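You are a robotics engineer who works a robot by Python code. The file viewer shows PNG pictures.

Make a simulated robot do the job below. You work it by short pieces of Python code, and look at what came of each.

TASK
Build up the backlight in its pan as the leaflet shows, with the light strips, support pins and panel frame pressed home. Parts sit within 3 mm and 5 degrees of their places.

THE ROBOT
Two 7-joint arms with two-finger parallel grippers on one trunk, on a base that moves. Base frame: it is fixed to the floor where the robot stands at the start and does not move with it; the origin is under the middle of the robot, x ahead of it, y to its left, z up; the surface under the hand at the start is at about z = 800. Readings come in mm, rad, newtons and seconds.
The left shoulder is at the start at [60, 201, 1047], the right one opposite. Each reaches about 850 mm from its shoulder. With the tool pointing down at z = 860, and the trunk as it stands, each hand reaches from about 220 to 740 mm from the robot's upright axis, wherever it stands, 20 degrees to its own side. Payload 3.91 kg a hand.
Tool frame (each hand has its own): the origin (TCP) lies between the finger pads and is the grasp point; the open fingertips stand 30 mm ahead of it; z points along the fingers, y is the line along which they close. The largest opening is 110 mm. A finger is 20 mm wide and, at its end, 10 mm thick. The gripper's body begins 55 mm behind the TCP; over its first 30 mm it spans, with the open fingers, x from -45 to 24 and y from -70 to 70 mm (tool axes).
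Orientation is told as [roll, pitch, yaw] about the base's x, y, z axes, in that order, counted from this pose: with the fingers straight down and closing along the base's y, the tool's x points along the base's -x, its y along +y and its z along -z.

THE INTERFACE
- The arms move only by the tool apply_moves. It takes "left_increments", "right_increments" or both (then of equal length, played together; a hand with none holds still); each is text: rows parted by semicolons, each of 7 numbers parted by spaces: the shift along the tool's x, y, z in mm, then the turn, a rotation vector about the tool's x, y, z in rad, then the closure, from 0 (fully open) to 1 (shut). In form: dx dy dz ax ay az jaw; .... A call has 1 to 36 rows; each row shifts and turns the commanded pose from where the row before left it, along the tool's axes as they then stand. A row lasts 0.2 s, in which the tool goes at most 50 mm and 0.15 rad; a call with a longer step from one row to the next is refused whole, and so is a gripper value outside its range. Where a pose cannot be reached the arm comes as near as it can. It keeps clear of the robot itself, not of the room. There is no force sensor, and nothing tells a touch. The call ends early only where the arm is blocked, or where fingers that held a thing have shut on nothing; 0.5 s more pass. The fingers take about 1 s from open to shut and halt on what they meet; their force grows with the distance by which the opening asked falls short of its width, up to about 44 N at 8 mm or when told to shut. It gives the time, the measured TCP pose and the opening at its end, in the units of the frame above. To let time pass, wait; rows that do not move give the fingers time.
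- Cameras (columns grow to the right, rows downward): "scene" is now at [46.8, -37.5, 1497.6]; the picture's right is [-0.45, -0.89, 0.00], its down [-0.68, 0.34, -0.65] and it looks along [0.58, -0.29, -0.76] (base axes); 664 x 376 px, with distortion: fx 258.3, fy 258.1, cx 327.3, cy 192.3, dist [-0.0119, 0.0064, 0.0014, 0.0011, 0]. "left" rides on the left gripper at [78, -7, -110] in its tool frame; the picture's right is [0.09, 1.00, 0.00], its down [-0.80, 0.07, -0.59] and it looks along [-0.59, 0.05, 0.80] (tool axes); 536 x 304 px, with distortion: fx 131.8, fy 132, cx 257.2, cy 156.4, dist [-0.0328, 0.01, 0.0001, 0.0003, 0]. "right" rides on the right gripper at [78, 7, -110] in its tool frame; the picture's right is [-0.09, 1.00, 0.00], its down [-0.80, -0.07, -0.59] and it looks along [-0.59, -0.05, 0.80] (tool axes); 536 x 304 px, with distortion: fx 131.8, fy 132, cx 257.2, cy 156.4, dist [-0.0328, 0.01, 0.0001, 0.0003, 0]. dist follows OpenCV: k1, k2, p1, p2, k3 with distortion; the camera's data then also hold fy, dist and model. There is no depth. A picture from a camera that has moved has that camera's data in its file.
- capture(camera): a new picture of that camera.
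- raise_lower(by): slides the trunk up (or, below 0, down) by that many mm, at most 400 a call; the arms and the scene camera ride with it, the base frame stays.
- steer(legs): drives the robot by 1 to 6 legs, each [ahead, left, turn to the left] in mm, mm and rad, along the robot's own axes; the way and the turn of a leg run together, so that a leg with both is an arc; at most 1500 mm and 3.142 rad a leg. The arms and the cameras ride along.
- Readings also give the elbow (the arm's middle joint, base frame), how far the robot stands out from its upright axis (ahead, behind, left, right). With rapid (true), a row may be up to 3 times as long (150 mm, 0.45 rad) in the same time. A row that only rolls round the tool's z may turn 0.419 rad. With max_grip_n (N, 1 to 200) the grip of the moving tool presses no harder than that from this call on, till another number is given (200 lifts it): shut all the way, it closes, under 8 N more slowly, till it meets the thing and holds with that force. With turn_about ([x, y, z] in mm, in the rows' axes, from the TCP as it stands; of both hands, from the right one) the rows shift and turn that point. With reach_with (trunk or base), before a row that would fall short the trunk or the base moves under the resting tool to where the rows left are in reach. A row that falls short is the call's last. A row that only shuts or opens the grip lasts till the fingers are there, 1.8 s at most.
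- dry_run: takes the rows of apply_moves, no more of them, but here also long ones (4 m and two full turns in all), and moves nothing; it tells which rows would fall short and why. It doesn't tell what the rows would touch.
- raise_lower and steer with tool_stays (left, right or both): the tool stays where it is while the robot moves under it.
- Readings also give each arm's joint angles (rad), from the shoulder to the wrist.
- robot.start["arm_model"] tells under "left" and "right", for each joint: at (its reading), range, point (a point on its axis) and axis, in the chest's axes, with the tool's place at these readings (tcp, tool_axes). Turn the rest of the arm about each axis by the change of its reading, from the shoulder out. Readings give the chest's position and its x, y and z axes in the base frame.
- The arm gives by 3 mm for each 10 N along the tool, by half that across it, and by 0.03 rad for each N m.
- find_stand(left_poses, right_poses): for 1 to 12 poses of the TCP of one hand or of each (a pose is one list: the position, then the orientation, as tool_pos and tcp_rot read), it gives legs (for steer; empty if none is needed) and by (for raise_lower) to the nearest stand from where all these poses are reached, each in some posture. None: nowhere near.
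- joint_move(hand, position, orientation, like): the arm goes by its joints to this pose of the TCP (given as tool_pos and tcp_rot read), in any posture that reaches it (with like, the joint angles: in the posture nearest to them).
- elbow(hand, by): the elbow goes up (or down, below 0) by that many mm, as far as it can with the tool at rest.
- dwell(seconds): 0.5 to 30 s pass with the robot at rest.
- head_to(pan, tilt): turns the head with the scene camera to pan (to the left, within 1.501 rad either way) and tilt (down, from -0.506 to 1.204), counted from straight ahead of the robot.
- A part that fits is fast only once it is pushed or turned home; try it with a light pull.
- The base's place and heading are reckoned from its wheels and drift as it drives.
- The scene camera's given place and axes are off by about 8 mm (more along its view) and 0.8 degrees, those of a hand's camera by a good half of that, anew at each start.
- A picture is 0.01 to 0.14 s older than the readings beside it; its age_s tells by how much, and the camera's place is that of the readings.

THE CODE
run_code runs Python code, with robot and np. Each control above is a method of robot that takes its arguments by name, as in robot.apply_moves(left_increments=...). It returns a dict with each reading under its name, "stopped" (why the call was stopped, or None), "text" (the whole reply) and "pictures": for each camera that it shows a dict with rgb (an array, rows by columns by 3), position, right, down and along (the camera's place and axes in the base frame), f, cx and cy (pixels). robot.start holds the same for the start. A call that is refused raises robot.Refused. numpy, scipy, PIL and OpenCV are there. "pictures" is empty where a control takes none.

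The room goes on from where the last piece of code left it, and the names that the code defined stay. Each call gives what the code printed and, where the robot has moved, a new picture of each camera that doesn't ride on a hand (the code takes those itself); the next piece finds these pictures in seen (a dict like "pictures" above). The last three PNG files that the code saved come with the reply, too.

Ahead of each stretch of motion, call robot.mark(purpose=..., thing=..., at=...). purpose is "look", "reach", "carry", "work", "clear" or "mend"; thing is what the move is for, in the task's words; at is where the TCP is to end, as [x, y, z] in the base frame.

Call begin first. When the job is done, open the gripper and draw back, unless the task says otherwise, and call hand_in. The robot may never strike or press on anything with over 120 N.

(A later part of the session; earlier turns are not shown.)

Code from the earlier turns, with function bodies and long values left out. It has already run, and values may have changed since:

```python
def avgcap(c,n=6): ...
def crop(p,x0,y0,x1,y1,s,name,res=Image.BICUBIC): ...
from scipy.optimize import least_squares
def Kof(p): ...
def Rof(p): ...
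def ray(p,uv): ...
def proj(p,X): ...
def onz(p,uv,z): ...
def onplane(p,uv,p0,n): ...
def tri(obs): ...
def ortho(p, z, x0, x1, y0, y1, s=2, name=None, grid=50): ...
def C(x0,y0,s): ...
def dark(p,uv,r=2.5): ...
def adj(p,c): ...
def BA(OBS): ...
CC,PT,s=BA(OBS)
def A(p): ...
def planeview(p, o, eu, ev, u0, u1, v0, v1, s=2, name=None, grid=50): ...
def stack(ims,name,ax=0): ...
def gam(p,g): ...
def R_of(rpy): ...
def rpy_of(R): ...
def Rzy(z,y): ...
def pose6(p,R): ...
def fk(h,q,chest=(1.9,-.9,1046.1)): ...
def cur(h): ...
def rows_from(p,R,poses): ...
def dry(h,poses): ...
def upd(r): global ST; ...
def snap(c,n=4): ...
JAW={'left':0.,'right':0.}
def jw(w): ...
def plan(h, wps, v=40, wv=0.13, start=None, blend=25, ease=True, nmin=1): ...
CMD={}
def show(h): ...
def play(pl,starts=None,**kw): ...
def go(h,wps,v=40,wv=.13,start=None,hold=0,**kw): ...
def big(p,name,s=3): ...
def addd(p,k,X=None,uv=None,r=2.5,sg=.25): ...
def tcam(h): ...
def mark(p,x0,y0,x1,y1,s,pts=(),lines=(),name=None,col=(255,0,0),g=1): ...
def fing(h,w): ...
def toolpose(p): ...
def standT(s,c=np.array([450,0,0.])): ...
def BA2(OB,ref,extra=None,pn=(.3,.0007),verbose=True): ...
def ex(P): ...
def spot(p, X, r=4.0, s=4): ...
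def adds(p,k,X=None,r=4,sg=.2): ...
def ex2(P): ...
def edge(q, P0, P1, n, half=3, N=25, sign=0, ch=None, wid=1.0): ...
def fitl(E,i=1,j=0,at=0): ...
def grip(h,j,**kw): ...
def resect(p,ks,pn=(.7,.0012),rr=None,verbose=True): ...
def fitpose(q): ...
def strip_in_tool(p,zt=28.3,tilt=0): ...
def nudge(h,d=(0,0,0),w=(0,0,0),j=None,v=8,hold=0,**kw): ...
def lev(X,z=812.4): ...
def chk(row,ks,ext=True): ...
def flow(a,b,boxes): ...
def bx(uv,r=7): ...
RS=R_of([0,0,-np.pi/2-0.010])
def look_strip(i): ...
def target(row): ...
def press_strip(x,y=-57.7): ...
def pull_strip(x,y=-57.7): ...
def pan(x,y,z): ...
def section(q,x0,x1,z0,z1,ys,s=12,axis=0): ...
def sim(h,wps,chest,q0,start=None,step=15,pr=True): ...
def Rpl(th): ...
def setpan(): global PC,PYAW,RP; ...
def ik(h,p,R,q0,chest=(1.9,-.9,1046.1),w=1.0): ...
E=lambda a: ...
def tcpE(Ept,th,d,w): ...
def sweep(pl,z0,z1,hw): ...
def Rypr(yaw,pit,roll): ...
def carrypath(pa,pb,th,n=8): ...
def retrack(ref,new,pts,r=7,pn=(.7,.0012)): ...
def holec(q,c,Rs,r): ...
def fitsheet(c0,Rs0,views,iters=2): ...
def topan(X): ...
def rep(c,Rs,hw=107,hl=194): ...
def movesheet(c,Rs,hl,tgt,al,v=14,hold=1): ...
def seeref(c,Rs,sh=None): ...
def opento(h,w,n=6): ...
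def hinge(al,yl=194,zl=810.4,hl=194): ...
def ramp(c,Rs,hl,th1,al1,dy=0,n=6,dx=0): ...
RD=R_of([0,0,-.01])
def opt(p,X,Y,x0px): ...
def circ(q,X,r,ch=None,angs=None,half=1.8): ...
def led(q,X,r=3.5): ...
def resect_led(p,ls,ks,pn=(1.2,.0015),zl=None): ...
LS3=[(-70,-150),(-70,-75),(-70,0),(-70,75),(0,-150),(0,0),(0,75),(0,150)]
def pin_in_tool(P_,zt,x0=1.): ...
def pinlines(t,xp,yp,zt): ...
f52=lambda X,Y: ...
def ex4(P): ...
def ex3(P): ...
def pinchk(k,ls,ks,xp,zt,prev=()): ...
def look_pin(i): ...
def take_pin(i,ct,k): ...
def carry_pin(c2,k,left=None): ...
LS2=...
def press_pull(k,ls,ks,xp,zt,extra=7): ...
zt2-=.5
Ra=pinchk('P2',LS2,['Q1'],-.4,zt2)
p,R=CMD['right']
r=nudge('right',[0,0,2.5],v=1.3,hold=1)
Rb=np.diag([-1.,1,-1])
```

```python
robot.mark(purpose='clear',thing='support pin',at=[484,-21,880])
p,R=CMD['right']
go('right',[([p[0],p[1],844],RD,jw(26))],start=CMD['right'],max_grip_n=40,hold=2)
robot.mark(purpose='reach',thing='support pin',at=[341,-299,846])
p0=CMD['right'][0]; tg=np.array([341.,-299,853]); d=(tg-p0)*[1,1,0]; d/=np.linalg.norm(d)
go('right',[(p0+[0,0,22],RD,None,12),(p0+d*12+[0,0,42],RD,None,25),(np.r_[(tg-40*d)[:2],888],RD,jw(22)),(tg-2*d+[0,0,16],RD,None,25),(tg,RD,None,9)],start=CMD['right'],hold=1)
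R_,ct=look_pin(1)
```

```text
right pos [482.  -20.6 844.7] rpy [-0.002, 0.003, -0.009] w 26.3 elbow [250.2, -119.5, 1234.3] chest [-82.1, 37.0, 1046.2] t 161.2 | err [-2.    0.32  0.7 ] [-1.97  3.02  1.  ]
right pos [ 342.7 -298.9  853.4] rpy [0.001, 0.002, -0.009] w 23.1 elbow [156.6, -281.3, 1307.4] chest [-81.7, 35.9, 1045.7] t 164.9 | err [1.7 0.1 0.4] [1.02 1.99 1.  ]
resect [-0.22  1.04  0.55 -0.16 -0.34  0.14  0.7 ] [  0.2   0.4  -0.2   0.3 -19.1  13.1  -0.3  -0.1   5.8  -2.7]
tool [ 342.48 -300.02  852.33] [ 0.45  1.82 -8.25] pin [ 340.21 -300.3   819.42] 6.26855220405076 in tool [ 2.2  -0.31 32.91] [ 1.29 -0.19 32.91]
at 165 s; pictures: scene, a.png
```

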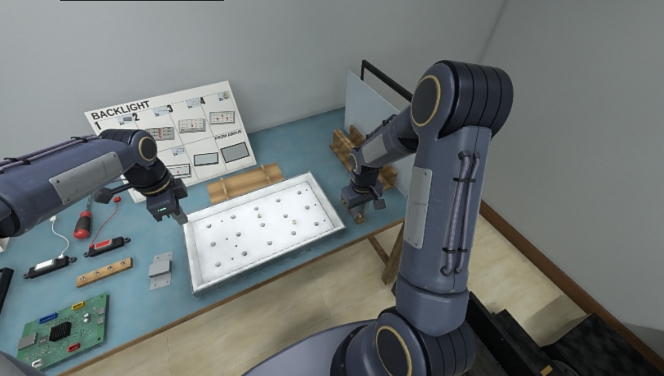

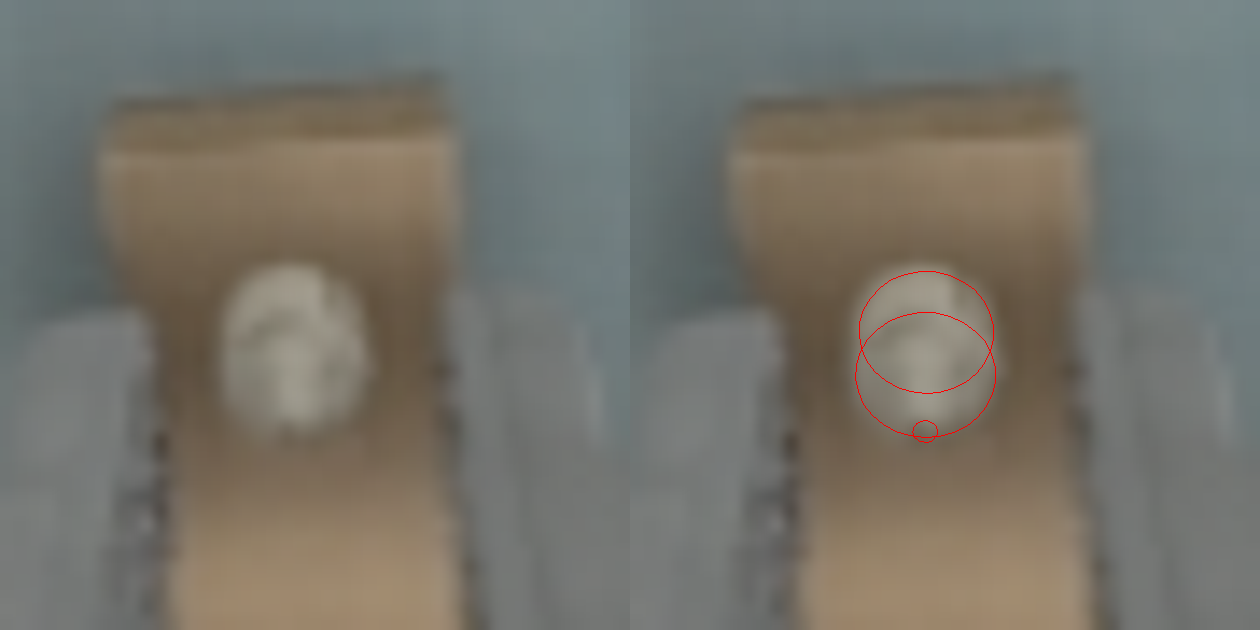

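```python
ct_=ct.copy(); ct_[2]-=1.7
R_,c2=take_pin(1,ct_,'P1')
t=A(tcam('right'))
stack([mark(R_,235,110,280,155,14,g=.6),mark(R_,235,110,280,155,14,lines=pinlines(t,*c2),g=.6)],'a.png',1)
```

```text
right pos [ 341.3 -298.7  847.3] rpy [-0.001, 0.002, -0.009] w 23.1 elbow [158.7, -279.6, 1304.0] chest [-81.7, 35.9, 1045.7] t 165.9 | err [1.2  0.7  0.21] [-0.98  2.01  1.  ]
right pos [ 341.1 -298.8  847.7] rpy [0.004, 0.005, -0.009] w 11.2 elbow [158.7, -279.6, 1304.0] chest [-81.7, 35.9, 1045.7] t 166.8 | err [1.   0.6  0.61] [4.05 4.96 0.99]
resect [-0.06  0.83  0.87 -0.11 -0.12 -0.01  0.7 ] [-0.4  0.7 -0.   0.1  8.7 -9.4 -0.  -0.3]
grasp [ 340.35 -299.82  846.79] [ 1.    5.17 -7.21] [-0.92 -0.39 27.36]
at 167 s; pictures: scene, a.png
```

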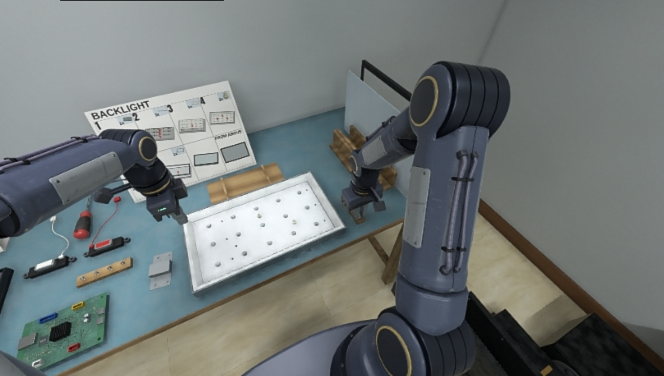

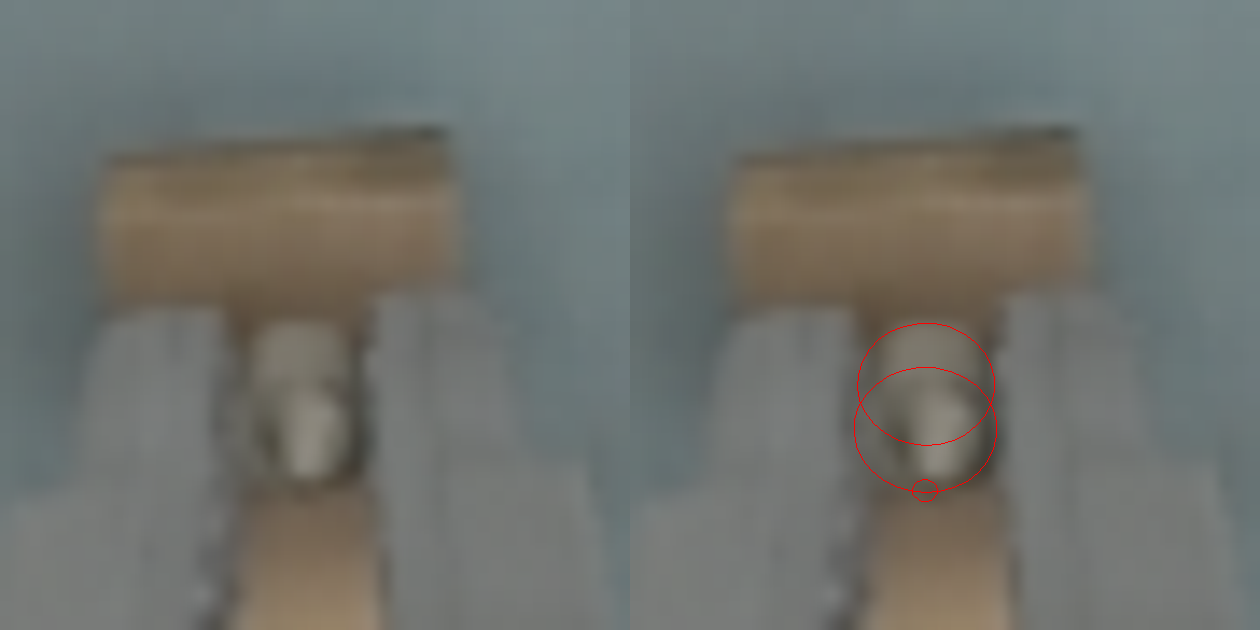

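```python
zt3=c2[2]; c2_=c2.copy()
carry_pin(c2,'P1',left=[([452,218,985],RS,1)])
LS1=[(-70,-75),(-70,0),(-70,75),(-70,150),(0,-150),(0,-75),(0,0),(0,150)]
R_=snap('right'); big(R_,'b.png',3)
t,xp3=pin_in_tool(R_,zt3,-.5)
P40=pinchk('P1',LS1,[],xp3,zt3)
```

```text
right pos [411.6  68.9 856.8] rpy [0.004, 0.005, -0.009] w 11.2 elbow [216.3, -73.7, 1264.3] chest [-81.2, 38.1, 1046.1] t 171.0 | err [-2.07 -0.63 -0.51] [4.05 4.96 0.99]
left pos [452.7 216.8 984.1] rpy [-0.002, -0.001, -1.586] w 0.3 elbow [178.1, 328.2, 1301.4] chest [-81.2, 38.1, 1046.1] t 171.0 | err [ 0.7 -1.2 -0.9] [-0.97  2.01 -5.2 ]
pin x [-1.23 -0.69 -0.54 -1.17 -1.23]
resect [-0.86 -0.2  -1.48  0.22 -0.01 -0.2   0.69] [-0.4  0.1 -0.3  0.2 -0.  -0.2 -0.  -0.3  0.2  0.1  0.1 -0.3  0.2 -0.1  0.   0.6]
tool [411.84  68.08 857.81] [-0.51  3.48 -7.9 ] collar bottom err [-2.   -0.18 12.  ]
at 171 s; pictures: scene, b.png, a.png
```

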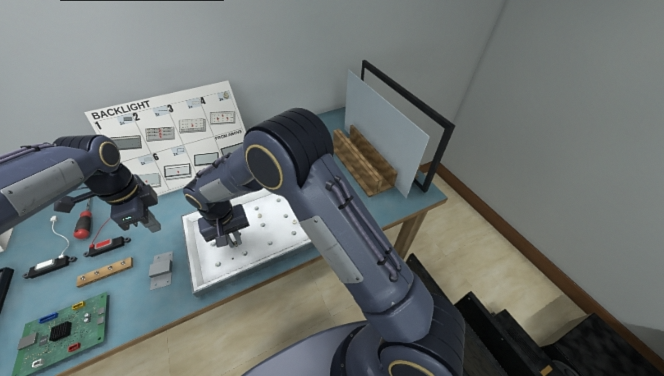

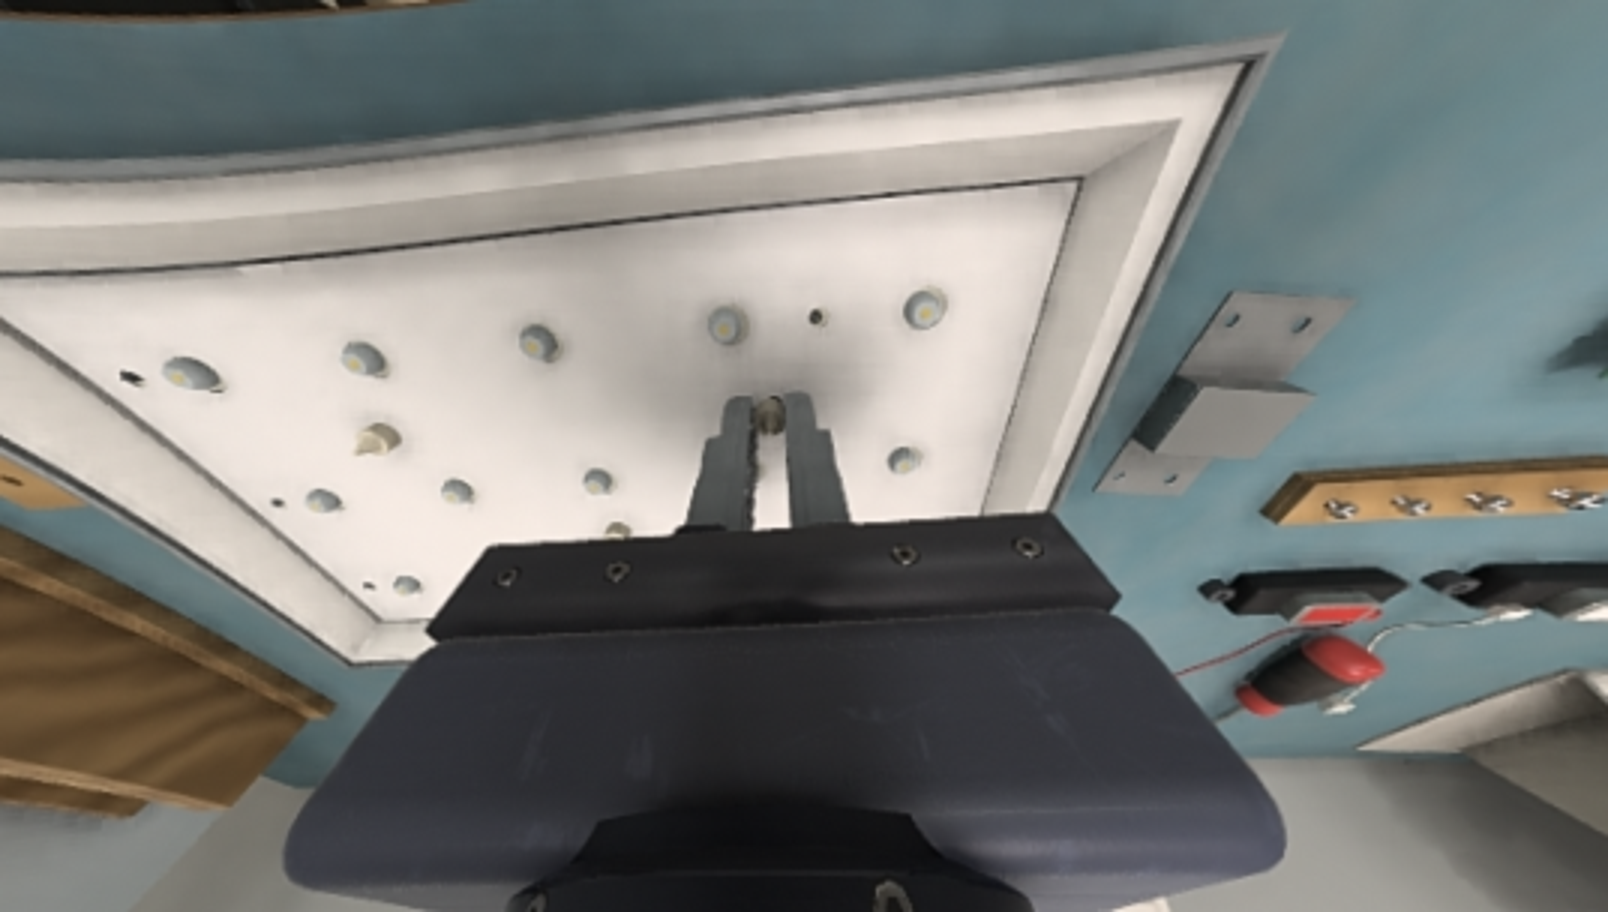

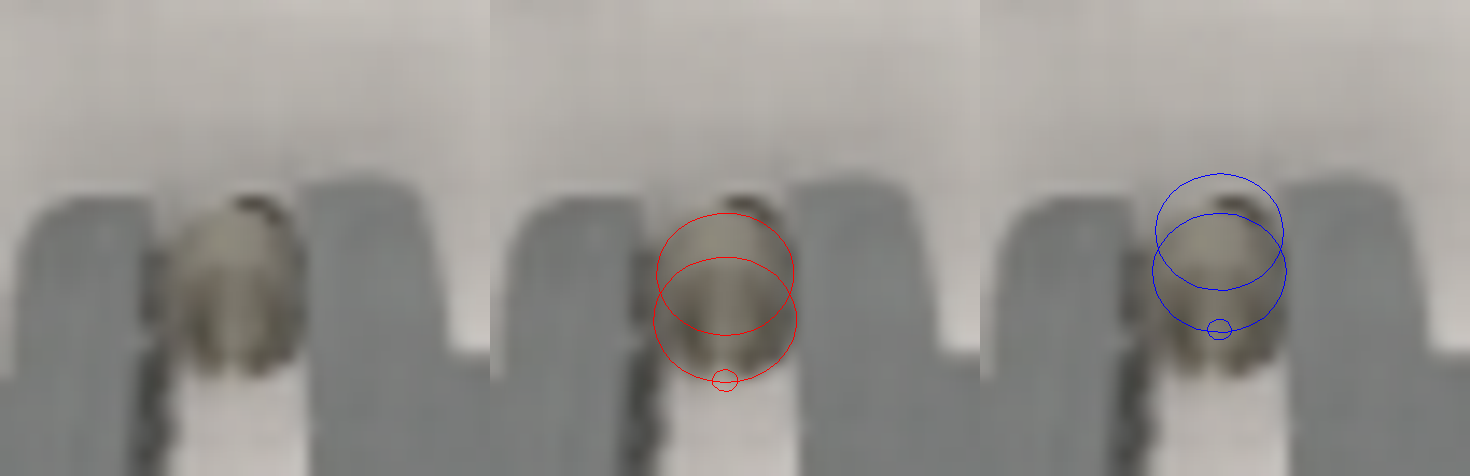

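```python
xp3=-.95
nudge('right',[2.2,.2,-3],v=3,hold=2)
P41=pinchk('P1',LS1,[],xp3,zt3)
```

```text
right pos [414.   70.5 854.6] rpy [0.004, 0.005, -0.009] w 11.2 elbow [218.9, -72.0, 1260.9] chest [-81.2, 38.2, 1046.1] t 171.9 | err [-1.87  0.77  0.29] [4.05 4.96 0.99]
resect [-0.75  0.47 -0.93 -0.36 -0.88 -0.67  0.69] [-0.2  0.1  0.6 -0.1  0.1 -0.1 -0.2 -0.3 -0.4  0.6  0.   0.1  0.  -0.1 -0.3  0.2]
tool [414.13  68.3  854.92] [ 0.96  5.16 -7.33] collar bottom err [0.02 0.1  9.11]
at 172 s; pictures: scene, a.png
```

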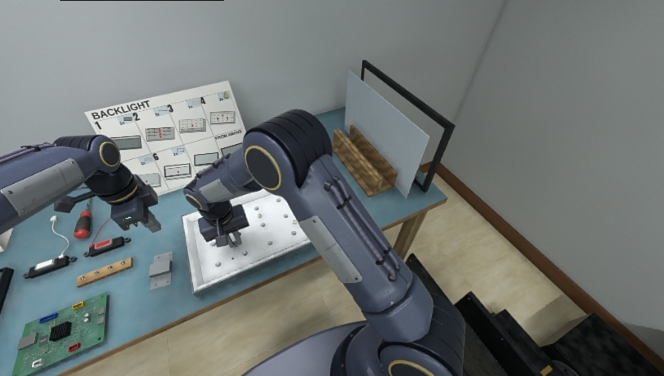

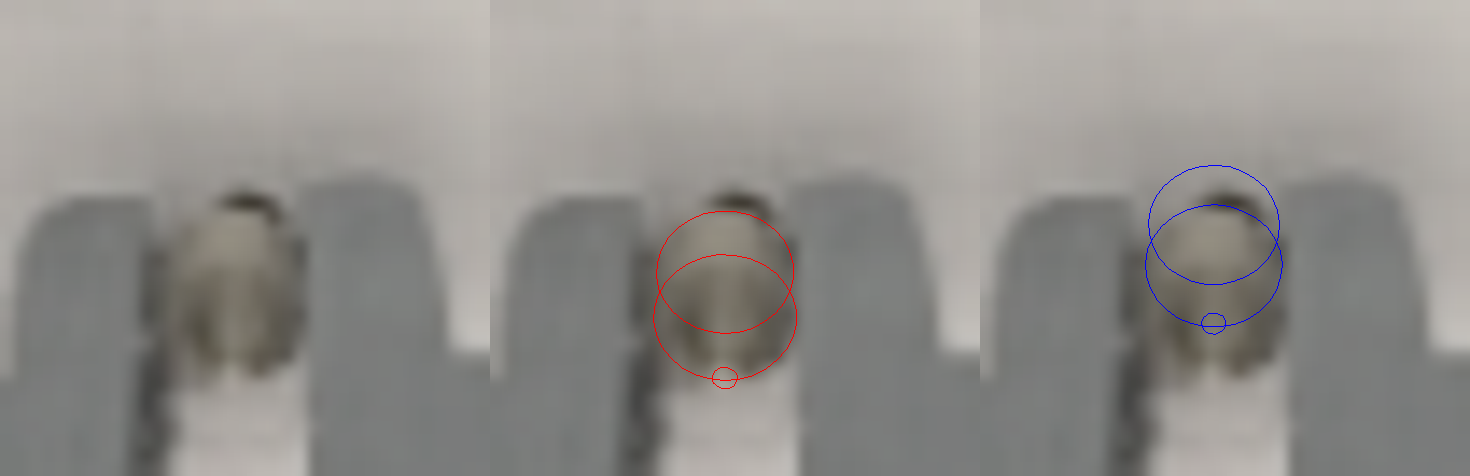

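```python
robot.mark(purpose='work',thing='support pin',at=[414.5,69,845])
nudge('right',[-.3,0,-10],v=3,hold=2)
P42=pinchk('P1',LS1,[],xp3,zt3,[P41])
```

```text
right pos [415.6  70.  846.8] rpy [0.002, 0.003, -0.009] w 11.1 elbow [221.6, -69.5, 1257.3] chest [-81.4, 38.1, 1046.1] t 173.4 | err [0.03 0.27 2.49] [2.03 2.98 1.  ]
resect [ 0.04  0.92 -0.17 -0.11  0.13 -0.52  0.7 ] [-0.2  0.3 -0.   0.  -0.  -0.   0.1 -0.3  0.1 -0.1  0.1  0.1  0.3  0.  -0.3  0.2]
tool [414.5   68.64 847.02] [-1.49  3.48 -7.51] collar bottom err [0.44 0.35 1.21]
at 173 s; pictures: scene, a.png
```

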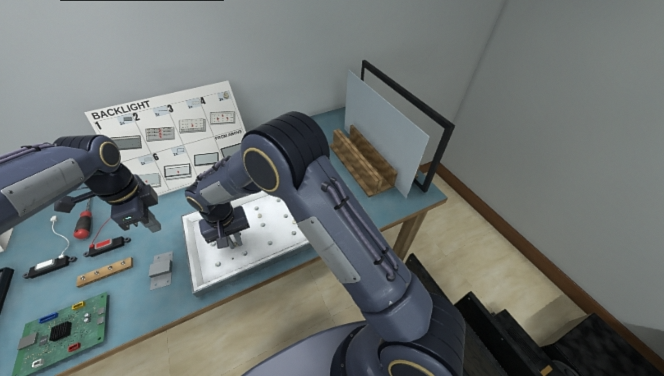

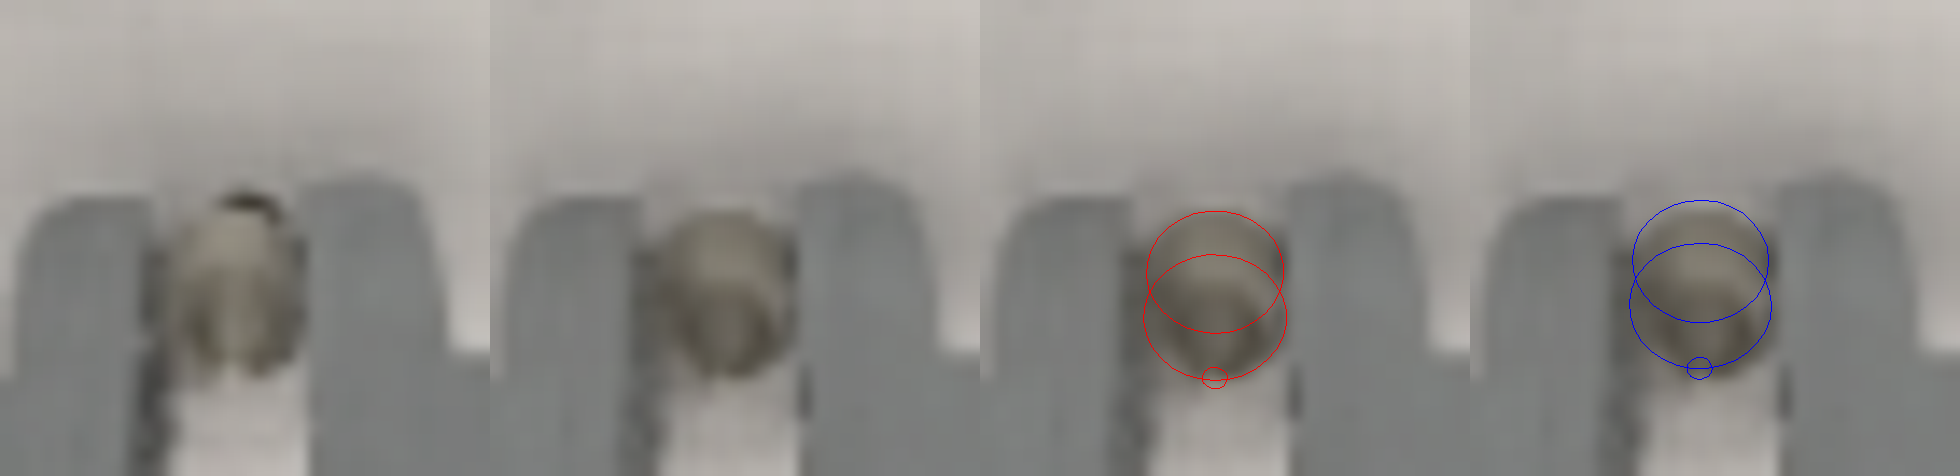

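```python
nudge('right',[-.5,-.1,-11.5],v=3,hold=3,max_grip_n=44)
P43=pinchk('P1',LS1,[],xp3,zt3,[P42]); print(CMD['right'][0])
```

```text
right pos [414.2  69.5 844.3] rpy [0.002, 0.003, -0.009] w 10.9 elbow [223.7, -69.6, 1252.7] chest [-82.2, 37.6, 1046.7] t 175.1 | err [-0.87 -0.13 11.49] [2.03 2.98 1.  ]
resect [-0.84  0.57 -1.5  -0.17 -0.52 -0.22  0.69] [-0.1  0.2 -0.4 -0.1  0.4 -0.3 -0.2 -0.3 -0.3 -0.2  0.3  0.2  0.5  0.1 -0.3  0.6]
tool [414.14  68.35 844.04] [-0.53  2.68 -7.63] collar bottom err [ 0.11  0.1  -1.76]
[415.07  69.63 832.81]
at 175 s; pictures: scene, a.png
```

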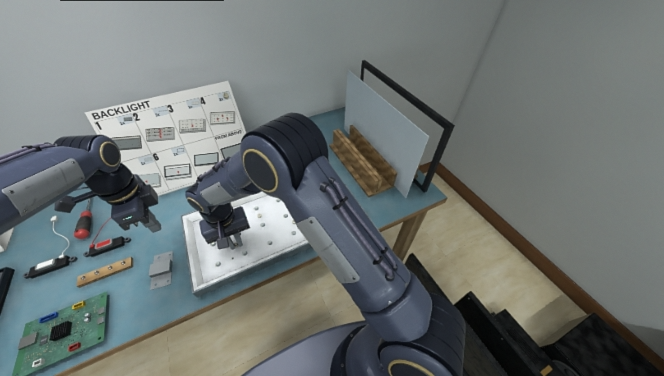

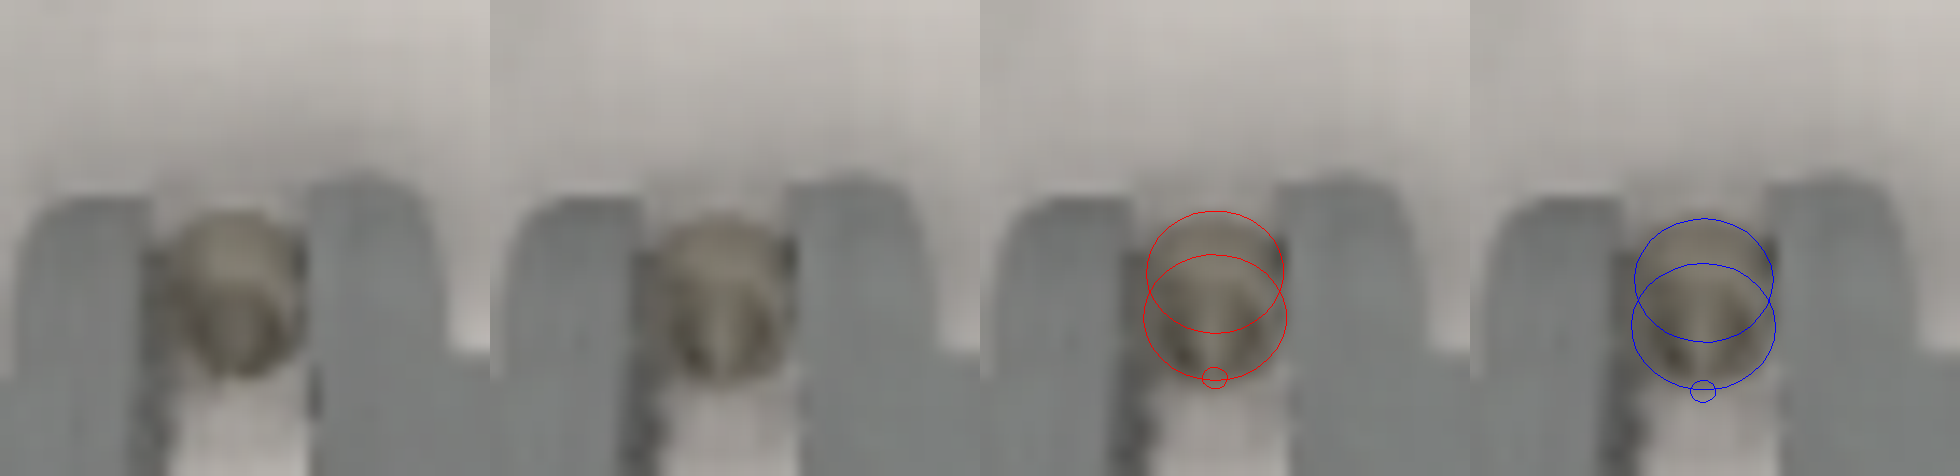

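```python
p,R=CMD['right']
go('right',[([p[0]-.3,p[1],842.8],R,None)],start=CMD['right'],v=5)
go('right',[([p[0]-.3,p[1],843.3],R,jw(9))],start=CMD['right'],max_grip_n=4,hold=2)
P44=pinchk('P1',LS1,[],xp3,zt3-1)
r=nudge('right',[0,0,3.2],v=1.3,hold=1)
if r['stopped']: CMD['right']=cur('right')
P45=pinchk('P1',LS1,[],xp3,zt3-1,[P44]); print(CMD['right'][0])
```

```text
right pos [414.2  69.4 844.3] rpy [0.002, 0.003, -0.009] w 10.9 elbow [222.4, -67.6, 1255.9] chest [-82.2, 37.0, 1045.2] t 175.9 | err [-0.57 -0.23  1.5 ] [2.03 2.98 1.  ]
right pos [414.2  69.5 844.3] rpy [-0.002, 0.004, -0.009] w 12.4 elbow [222.4, -69.6, 1255.0] chest [-82.0, 36.9, 1045.5] t 176.7 | err [-0.57 -0.13  1.  ] [-1.96  4.02  1.  ]
resect [-0.82  0.57 -1.4  -0.2  -0.5  -0.25  0.69] [-0.1  0.2 -0.2 -0.   0.3 -0.2 -0.3 -0.3 -0.1 -0.2 -0.1  0.3  0.5  0.1 -0.1  0.5]
tool [414.11  68.33 843.98] [-1.76  2.52 -7.67] collar bottom err [ 0.09  0.04 -0.82]
right pos [414.6  70.  844.9] rpy [-0.002, 0.006, -0.009] w 12.4 elbow [224.1, -70.8, 1255.1] chest [-82.0, 37.0, 1045.5] t 177.8 | err [-0.17  0.37 -1.6 ] [-1.94  6.02  1.01]
resect [-0.81  1.52 -0.   -0.31  0.34 -0.87  0.7 ] [-0.1  0.5 -0.1  0.  -0.2 -0.3 -0.1 -0.6  0.1 -0.2  0.3  0.2  0.1  0.3 -0.2  0.5]
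tool [414.24  68.27 844.6 ] [-2.6   6.67 -7.95] collar bottom err [ 0.08 -0.05 -0.21]
[414.77  69.63 846.5 ]
at 178 s; pictures: scene, a.png
```

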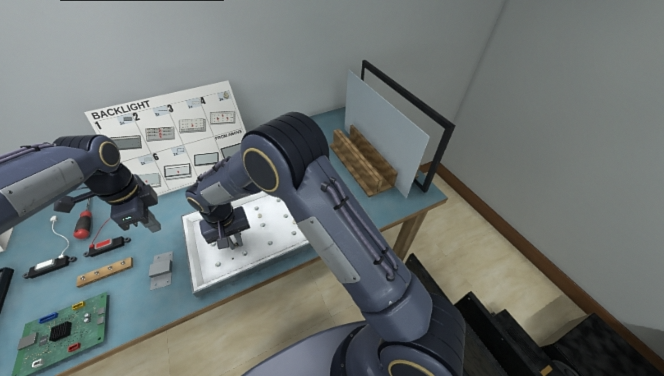

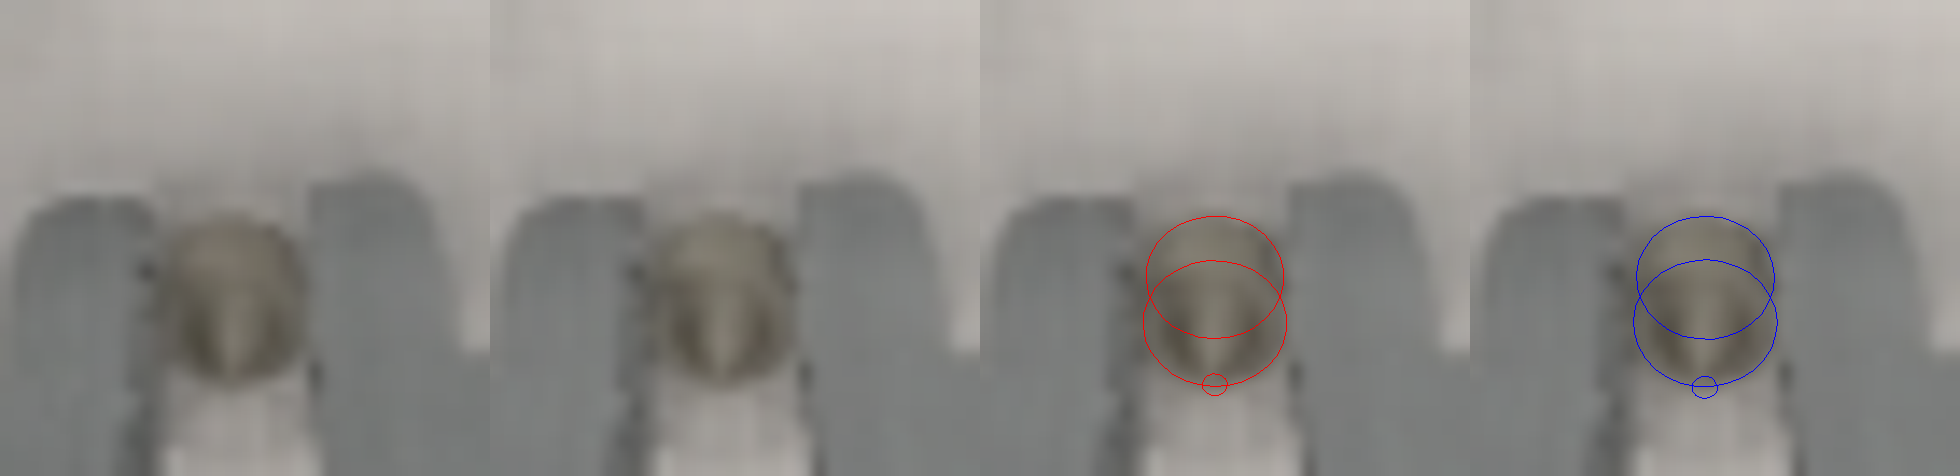

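```python
P45b=snap('right',16)
def fl2(a,b,box):
    x0,y0,x1,y1=box; ga=a['rgb'].astype(np.float32).mean(2); gb=b['rgb'].astype(np.float32).mean(2)
    U,V=np.meshgrid(np.arange(x0,x1+.01,.5),np.arange(y0,y1+.01,.5))
    from scipy.ndimage import map_coordinates as mc
    T=mc(ga,[V,U],order=3)
    s=least_squares(lambda x:(mc(gb,[V+x[1],U+x[0]],order=3,output=float)*x[2]+x[3]-T).ravel(),[0,0,1,0],diff_step=None,x_scale=[1,1,.1,10]); return s.x[:2].round(3)
for a,b,n in ((P42,P43,'42-43'),(P43,P44,'43-44'),(P44,P45b,'44-45'),(P45,P45b,'45-45b'),(P41,P42,'41-42')):
    print(n,'pin top arc',fl2(a,b,(253,130,260,137)),'pin tip',fl2(a,b,(253,140,260,147)),'fingerL',fl2(a,b,(241,129,248,135)),'fingerR',fl2(a,b,(264,128,271,134)))
t=A(tcam('right')); print(proj(t,np.array([5,0,34.]))-proj(t,np.array([5,0,35.])))
```

```text
42-43 pin top arc [-0.16  0.28] pin tip [-0.33  0.55] fingerL [-0.04  0.03] fingerR [-0.01  0.08]
43-44 pin top arc [-0.16  0.01] pin tip [0.21 0.03] fingerL [-0.4   0.03] fingerR [ 0.23 -0.17]
44-45 pin top arc [-0.03 -0.12] pin tip [-0.08 -0.02] fingerL [-0.03 -0.05] fingerR [0.07 0.06]
45-45b pin top arc [-0.01  0.  ] pin tip [-0.01 -0.01] fingerL [ 0. -0.] fingerR [-0.   -0.01]
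41-42 pin top arc [0.74 1.8 ] pin tip [-0.19  0.16] fingerL [-0.03 -0.05] fingerR [0.36 0.  ]
[-0.    0.38]
at 178 s; pictures: none, as the robot has not moved
```

```python
r=nudge('right',[0,0,1.5],v=.8,hold=2)
if r['stopped']: CMD['right']=cur('right')
P46=pinchk('P1',LS1,[],xp3,zt3-1,[P44]); print(CMD['right'][0])
for a,b,n in ((P44,P46,'44-46'),):
    print(n,'pin top arc',fl2(a,b,(253,130,260,137)),'pin tip',fl2(a,b,(253,140,260,147)),'fingerL',fl2(a,b,(241,129,248,135)),'fingerR',fl2(a,b,(264,128,271,134)))
```

```text
right pos [415.   69.8 847.3] rpy [-0.002, 0.006, -0.009] w 12.4 elbow [221.6, -71.2, 1256.6] chest [-82.0, 36.9, 1045.5] t 178.9 | err [ 0.23  0.17 -0.7 ] [-1.94  6.02  1.01]
resect [-0.2   0.34 -0.53 -0.09 -0.76  0.13  0.7 ] [-0.2  0.2  0.2 -0.3  0.   0.1  0.1 -0.1 -0.6 -0.2  0.4  0.   0.5  0.1 -0.5  0.2]
tool [414.19  68.48 847.85] [-1.68  6.3  -7.06] collar bottom err [0.04 0.18 3.04]
[414.77  69.63 848.  ]
44-46 pin top arc [-0.06 -0.33] pin tip [0.07 0.21] fingerL [ 0.03 -0.04] fingerR [0.19 0.08]
at 179 s; pictures: scene, a.png
```

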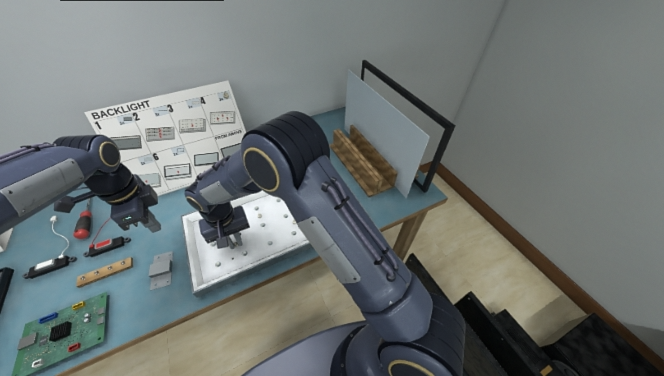

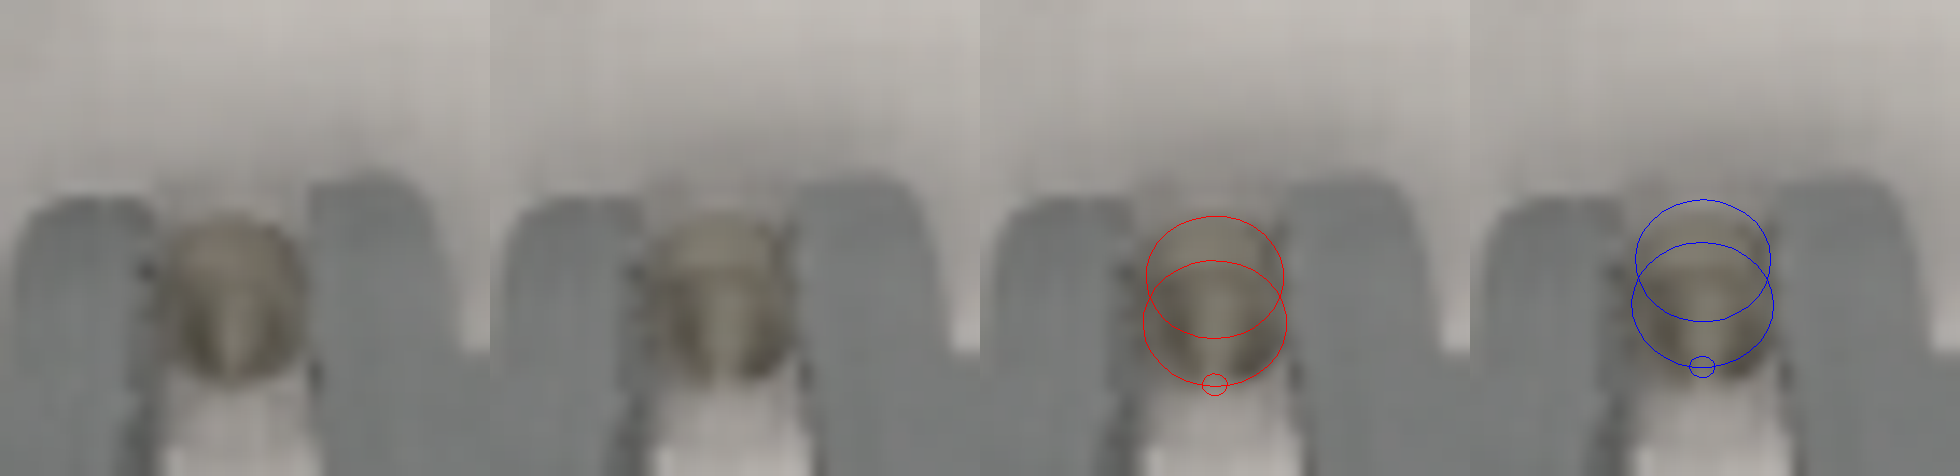

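```python
robot.mark(purpose='work',thing='support pin',at=[414.5,69,856])
grip('right',1,max_grip_n=44)
nudge('right',[0,0,8.5],v=4,hold=1)
zt3=26.4
P47=pinchk('P1',LS1,[],xp3,zt3,[P41]); print(CMD['right'][0])
t,x_=pin_in_tool(P47,zt3,-.9)
```

```text
right pos [414.6  69.9 847.4] rpy [-0.003, -0.003, -0.008] w 10.4 elbow [220.4, -71.9, 1258.8] chest [-81.9, 36.9, 1045.5] t 180.1 | err [-0.17  0.27 -0.6 ] [-3.03 -2.97  2.  ]
right pos [414.3  67.5 857.4] rpy [-0.002, -0.003, -0.008] w 10.4 elbow [218.9, -73.2, 1262.7] chest [-82.3, 36.9, 1045.6] t 181.2 | err [-0.47 -2.13  0.9 ] [-2.03 -2.98  2.  ]
resect [ 0.16  0.21 -0.06 -0.17  0.21 -0.39  0.7 ] [ 0.   0.4  0.2  0.2  0.  -0.3  0.  -0.6 -0.  -0.1 -0.1 -0.1  0.2  0.5 -0.3  0.4]
tool [414.01  67.44 856.62] [-3.08 -2.89 -7.25] collar bottom err [ 0.18 -0.9  11.78]
[414.77  69.63 856.5 ]
pin x [-1.16 -1.44 -1.18 -0.88 -1.15]
at 181 s; pictures: scene, a.png
```

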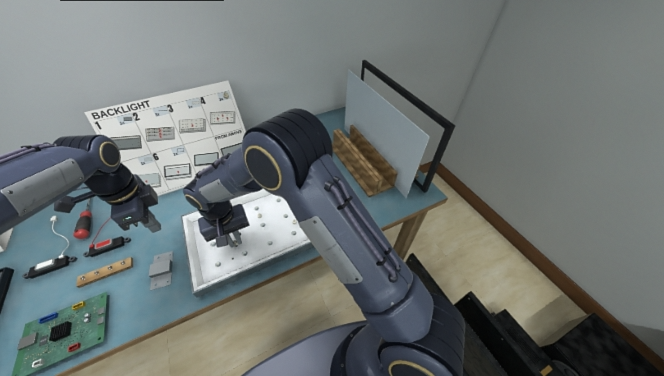

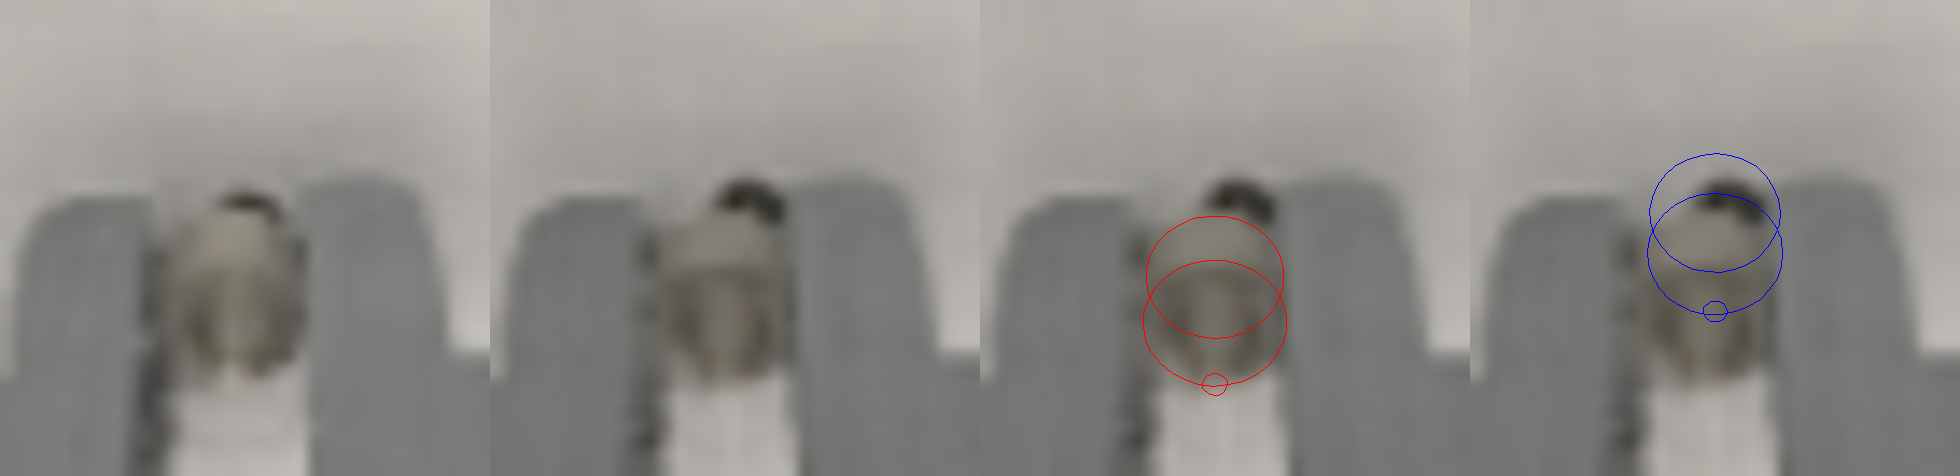

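```python
robot.mark(purpose='work',thing='support pin',at=[414.5,69,844.5])
xp3=-1.05
nudge('right',[.1,.2,-3.2],v=2,hold=2)
P48=pinchk('P1',LS1,[],xp3,zt3,[P41]); print(CMD['right'][0])
```

```text
right pos [413.2  69.9 853.6] rpy [-0.003, -0.003, -0.008] w 10.4 elbow [219.4, -71.5, 1261.1] chest [-82.2, 36.8, 1045.5] t 182.3 | err [-1.67  0.07  0.3 ] [-3.03 -2.97  2.  ]
resect [-1.39 -0.06  0.25 -0.03 -0.33 -0.56  0.7 ] [-0.2  0.2  0.1 -0.1 -0.   0.1 -0.4 -0.3 -0.1  0.2  0.2  0.2  0.2 -0.6 -0.   0.3]
tool [412.89  68.73 853.34] [-4.56 -4.35 -7.3 ] collar bottom err [-0.8   0.34  8.5 ]
[414.87  69.83 853.3 ]
at 182 s; pictures: scene, a.png
```

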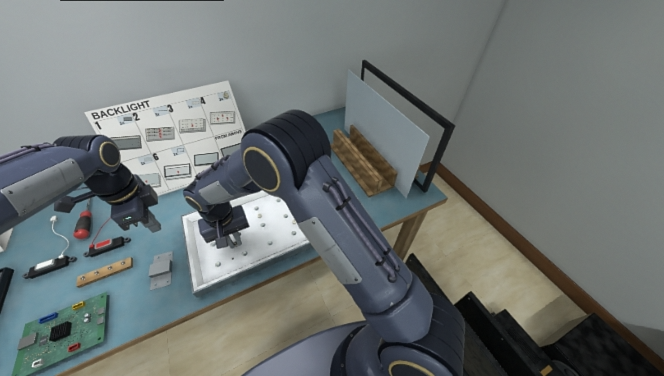

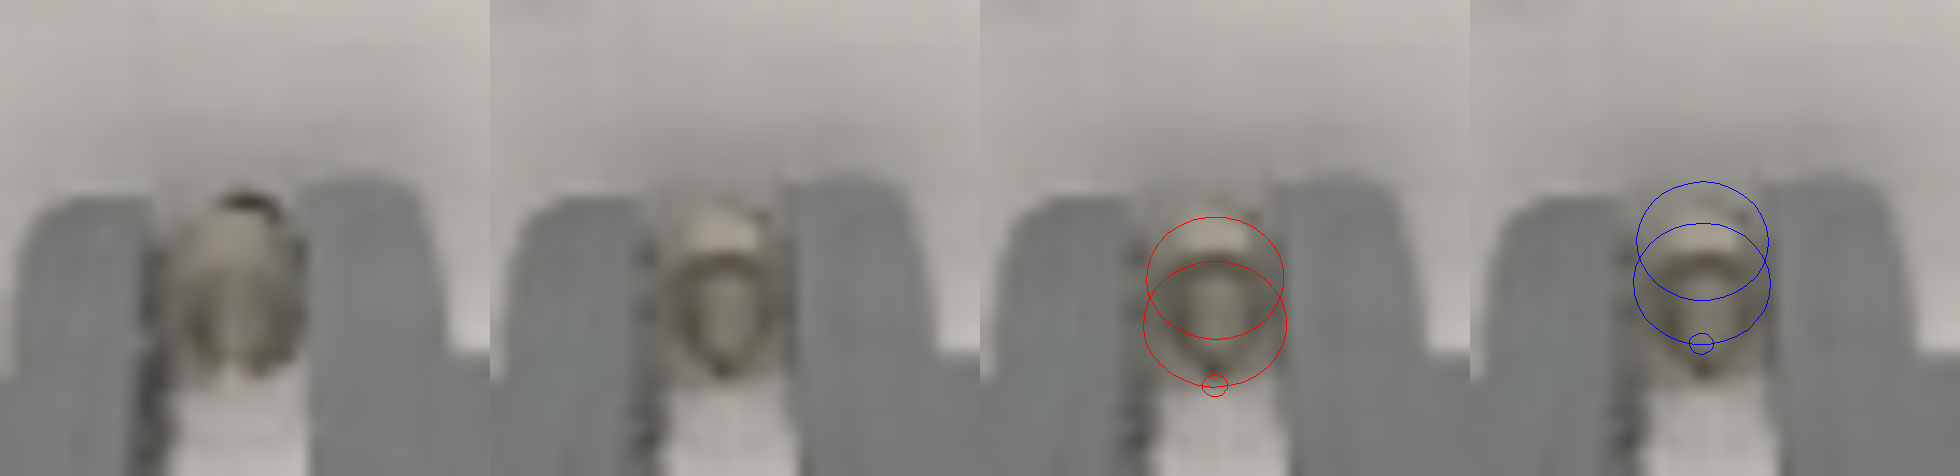

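```python
p,R=CMD['right']
go('right',[(p+[.9,-.1,-.8],R,None,1.2),(p+[.7,-.1,-10.5],R,None,3)],start=CMD['right'],hold=2)
P49=pinchk('P1',LS1,[],xp3,zt3,[P42]); print(CMD['right'][0])
```

```text
right pos [412.8  70.7 844.8] rpy [-0.003, -0.001, -0.008] w 10.4 elbow [223.6, -67.6, 1258.0] chest [-82.6, 36.8, 1045.5] t 184.0 | err [-2.77  0.97  2.  ] [-3.01 -0.97  2.  ]
resect [-0.59 -0.24 -0.49  0.04 -0.53  0.25  0.7 ] [-0.1  0.2 -0.  -0.1  0.1 -0.3 -0.2 -0.1 -0.4 -0.3  0.2 -0.1  0.5  0.1 -0.2  0.5]
tool [413.36  68.53 845.68] [-3.67 -1.31 -6.67] collar bottom err [-0.43  0.17  0.84]
[415.57  69.73 842.8 ]
at 184 s; pictures: scene, a.png
```

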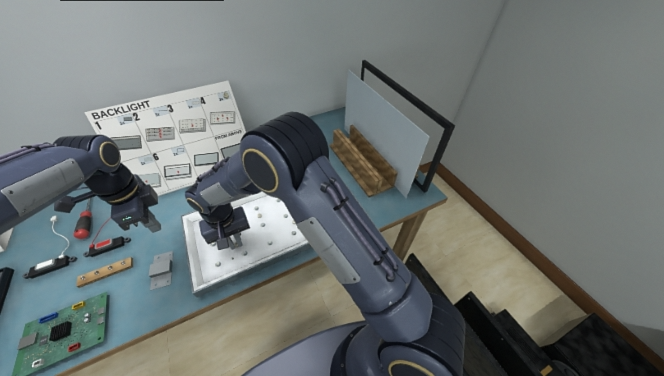

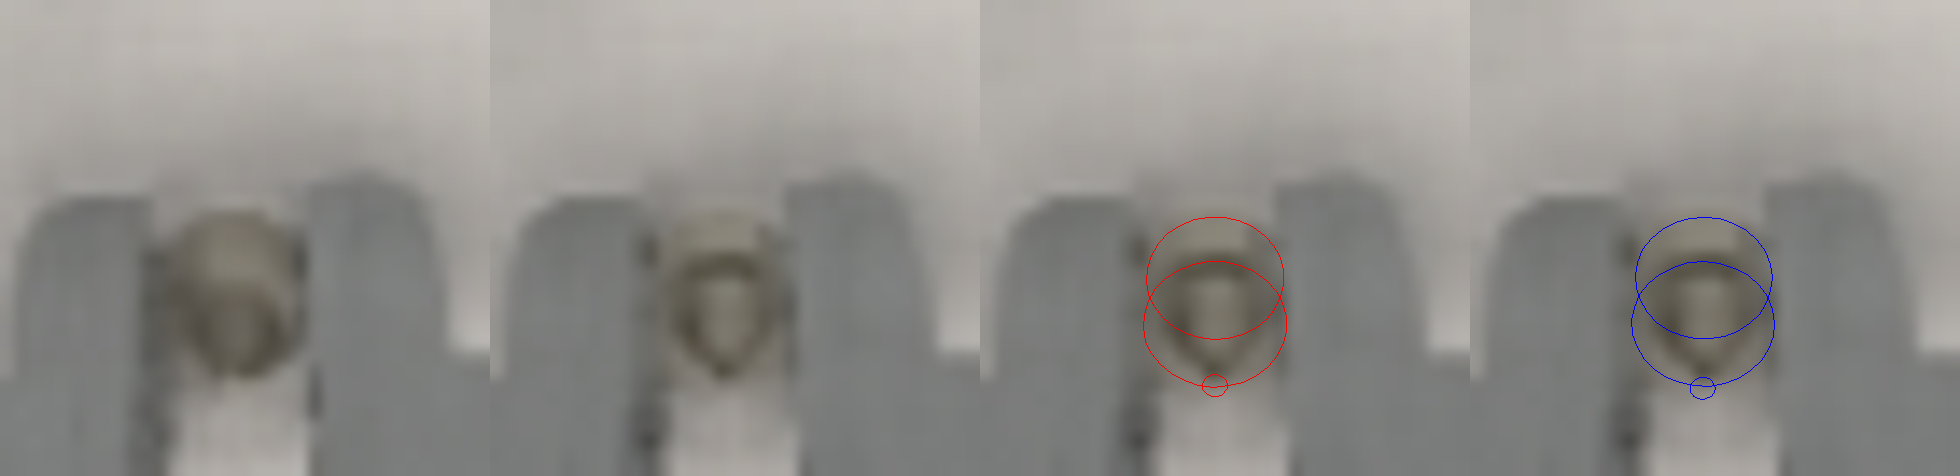

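```python
nudge('right',[-.7,0,-9.8],v=3,hold=3)
P50=pinchk('P1',LS1,[],xp3,zt3); z1=cur('right')[0][2]
p,R=CMD['right']
go('right',[([p[0]-.3,p[1],z1-2.3],R,None)],start=CMD['right'],v=5)
go('right',[([p[0]-.3,p[1],z1-1.8],R,jw(9))],start=CMD['right'],max_grip_n=4,hold=2)
r=nudge('right',[0,0,2.3],v=1.2,hold=1)
if r['stopped']: CMD['right']=cur('right')
P51=pinchk('P1',LS1,[],xp3,zt3,[P50]); print(CMD['right'][0])
```

```text
right pos [413.7  69.6 843.6] rpy [-0.003, -0.005, -0.008] w 10.4 elbow [221.5, -69.9, 1254.6] chest [-83.2, 37.5, 1046.3] t 185.7 | err [-1.17 -0.13 10.6 ] [-3.04 -4.97  1.99]
resect [-0.61  1.22 -0.71 -0.22  0.3  -0.74  0.69] [ 0.   0.4 -0.5  0.  -0.1 -0.5 -0.1 -0.3 -0.  -0.   0.4  0.2  0.4 -0.1  0.   0.8]
tool [413.94  68.53 844.  ] [-4.3  -4.68 -8.11] collar bottom err [ 0.27  0.15 -0.84]
right pos [413.8  69.5 843.6] rpy [-0.002, -0.001, -0.007] w 10.4 elbow [221.0, -68.7, 1254.8] chest [-81.6, 37.4, 1046.6] t 186.5 | err [-0.77 -0.23  2.3 ] [-2.01 -0.98  3.  ]
right pos [413.9  69.6 843.6] rpy [-0.004, 0.003, -0.008] w 12.0 elbow [224.2, -68.4, 1256.0] chest [-81.3, 37.3, 1046.8] t 187.4 | err [-0.67 -0.13  1.8 ] [-3.97  3.04  2.01]
right pos [413.9  69.6 843.6] rpy [-0.004, 0.003, -0.008] w 12.0 elbow [220.8, -68.5, 1256.2] chest [-81.2, 37.4, 1046.3] t 188.3 | err [-0.67 -0.13 -0.5 ] [-3.97  3.04  2.01]
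resect [-0.8   0.94  0.49 -0.42 -0.55 -1.16  0.7 ] [-0.   0.4  0.1 -0.   0.3 -0.2 -0.4 -0.4 -0.4  0.3  0.2  0.4  0.5 -0.3 -0.4  0.3]
tool [414.08  68.42 844.33] [-3.84  2.12 -7.19] collar bottom err [ 0.17  0.05 -0.52]
[414.57  69.73 844.1 ]
at 188 s; pictures: scene, a.png
```

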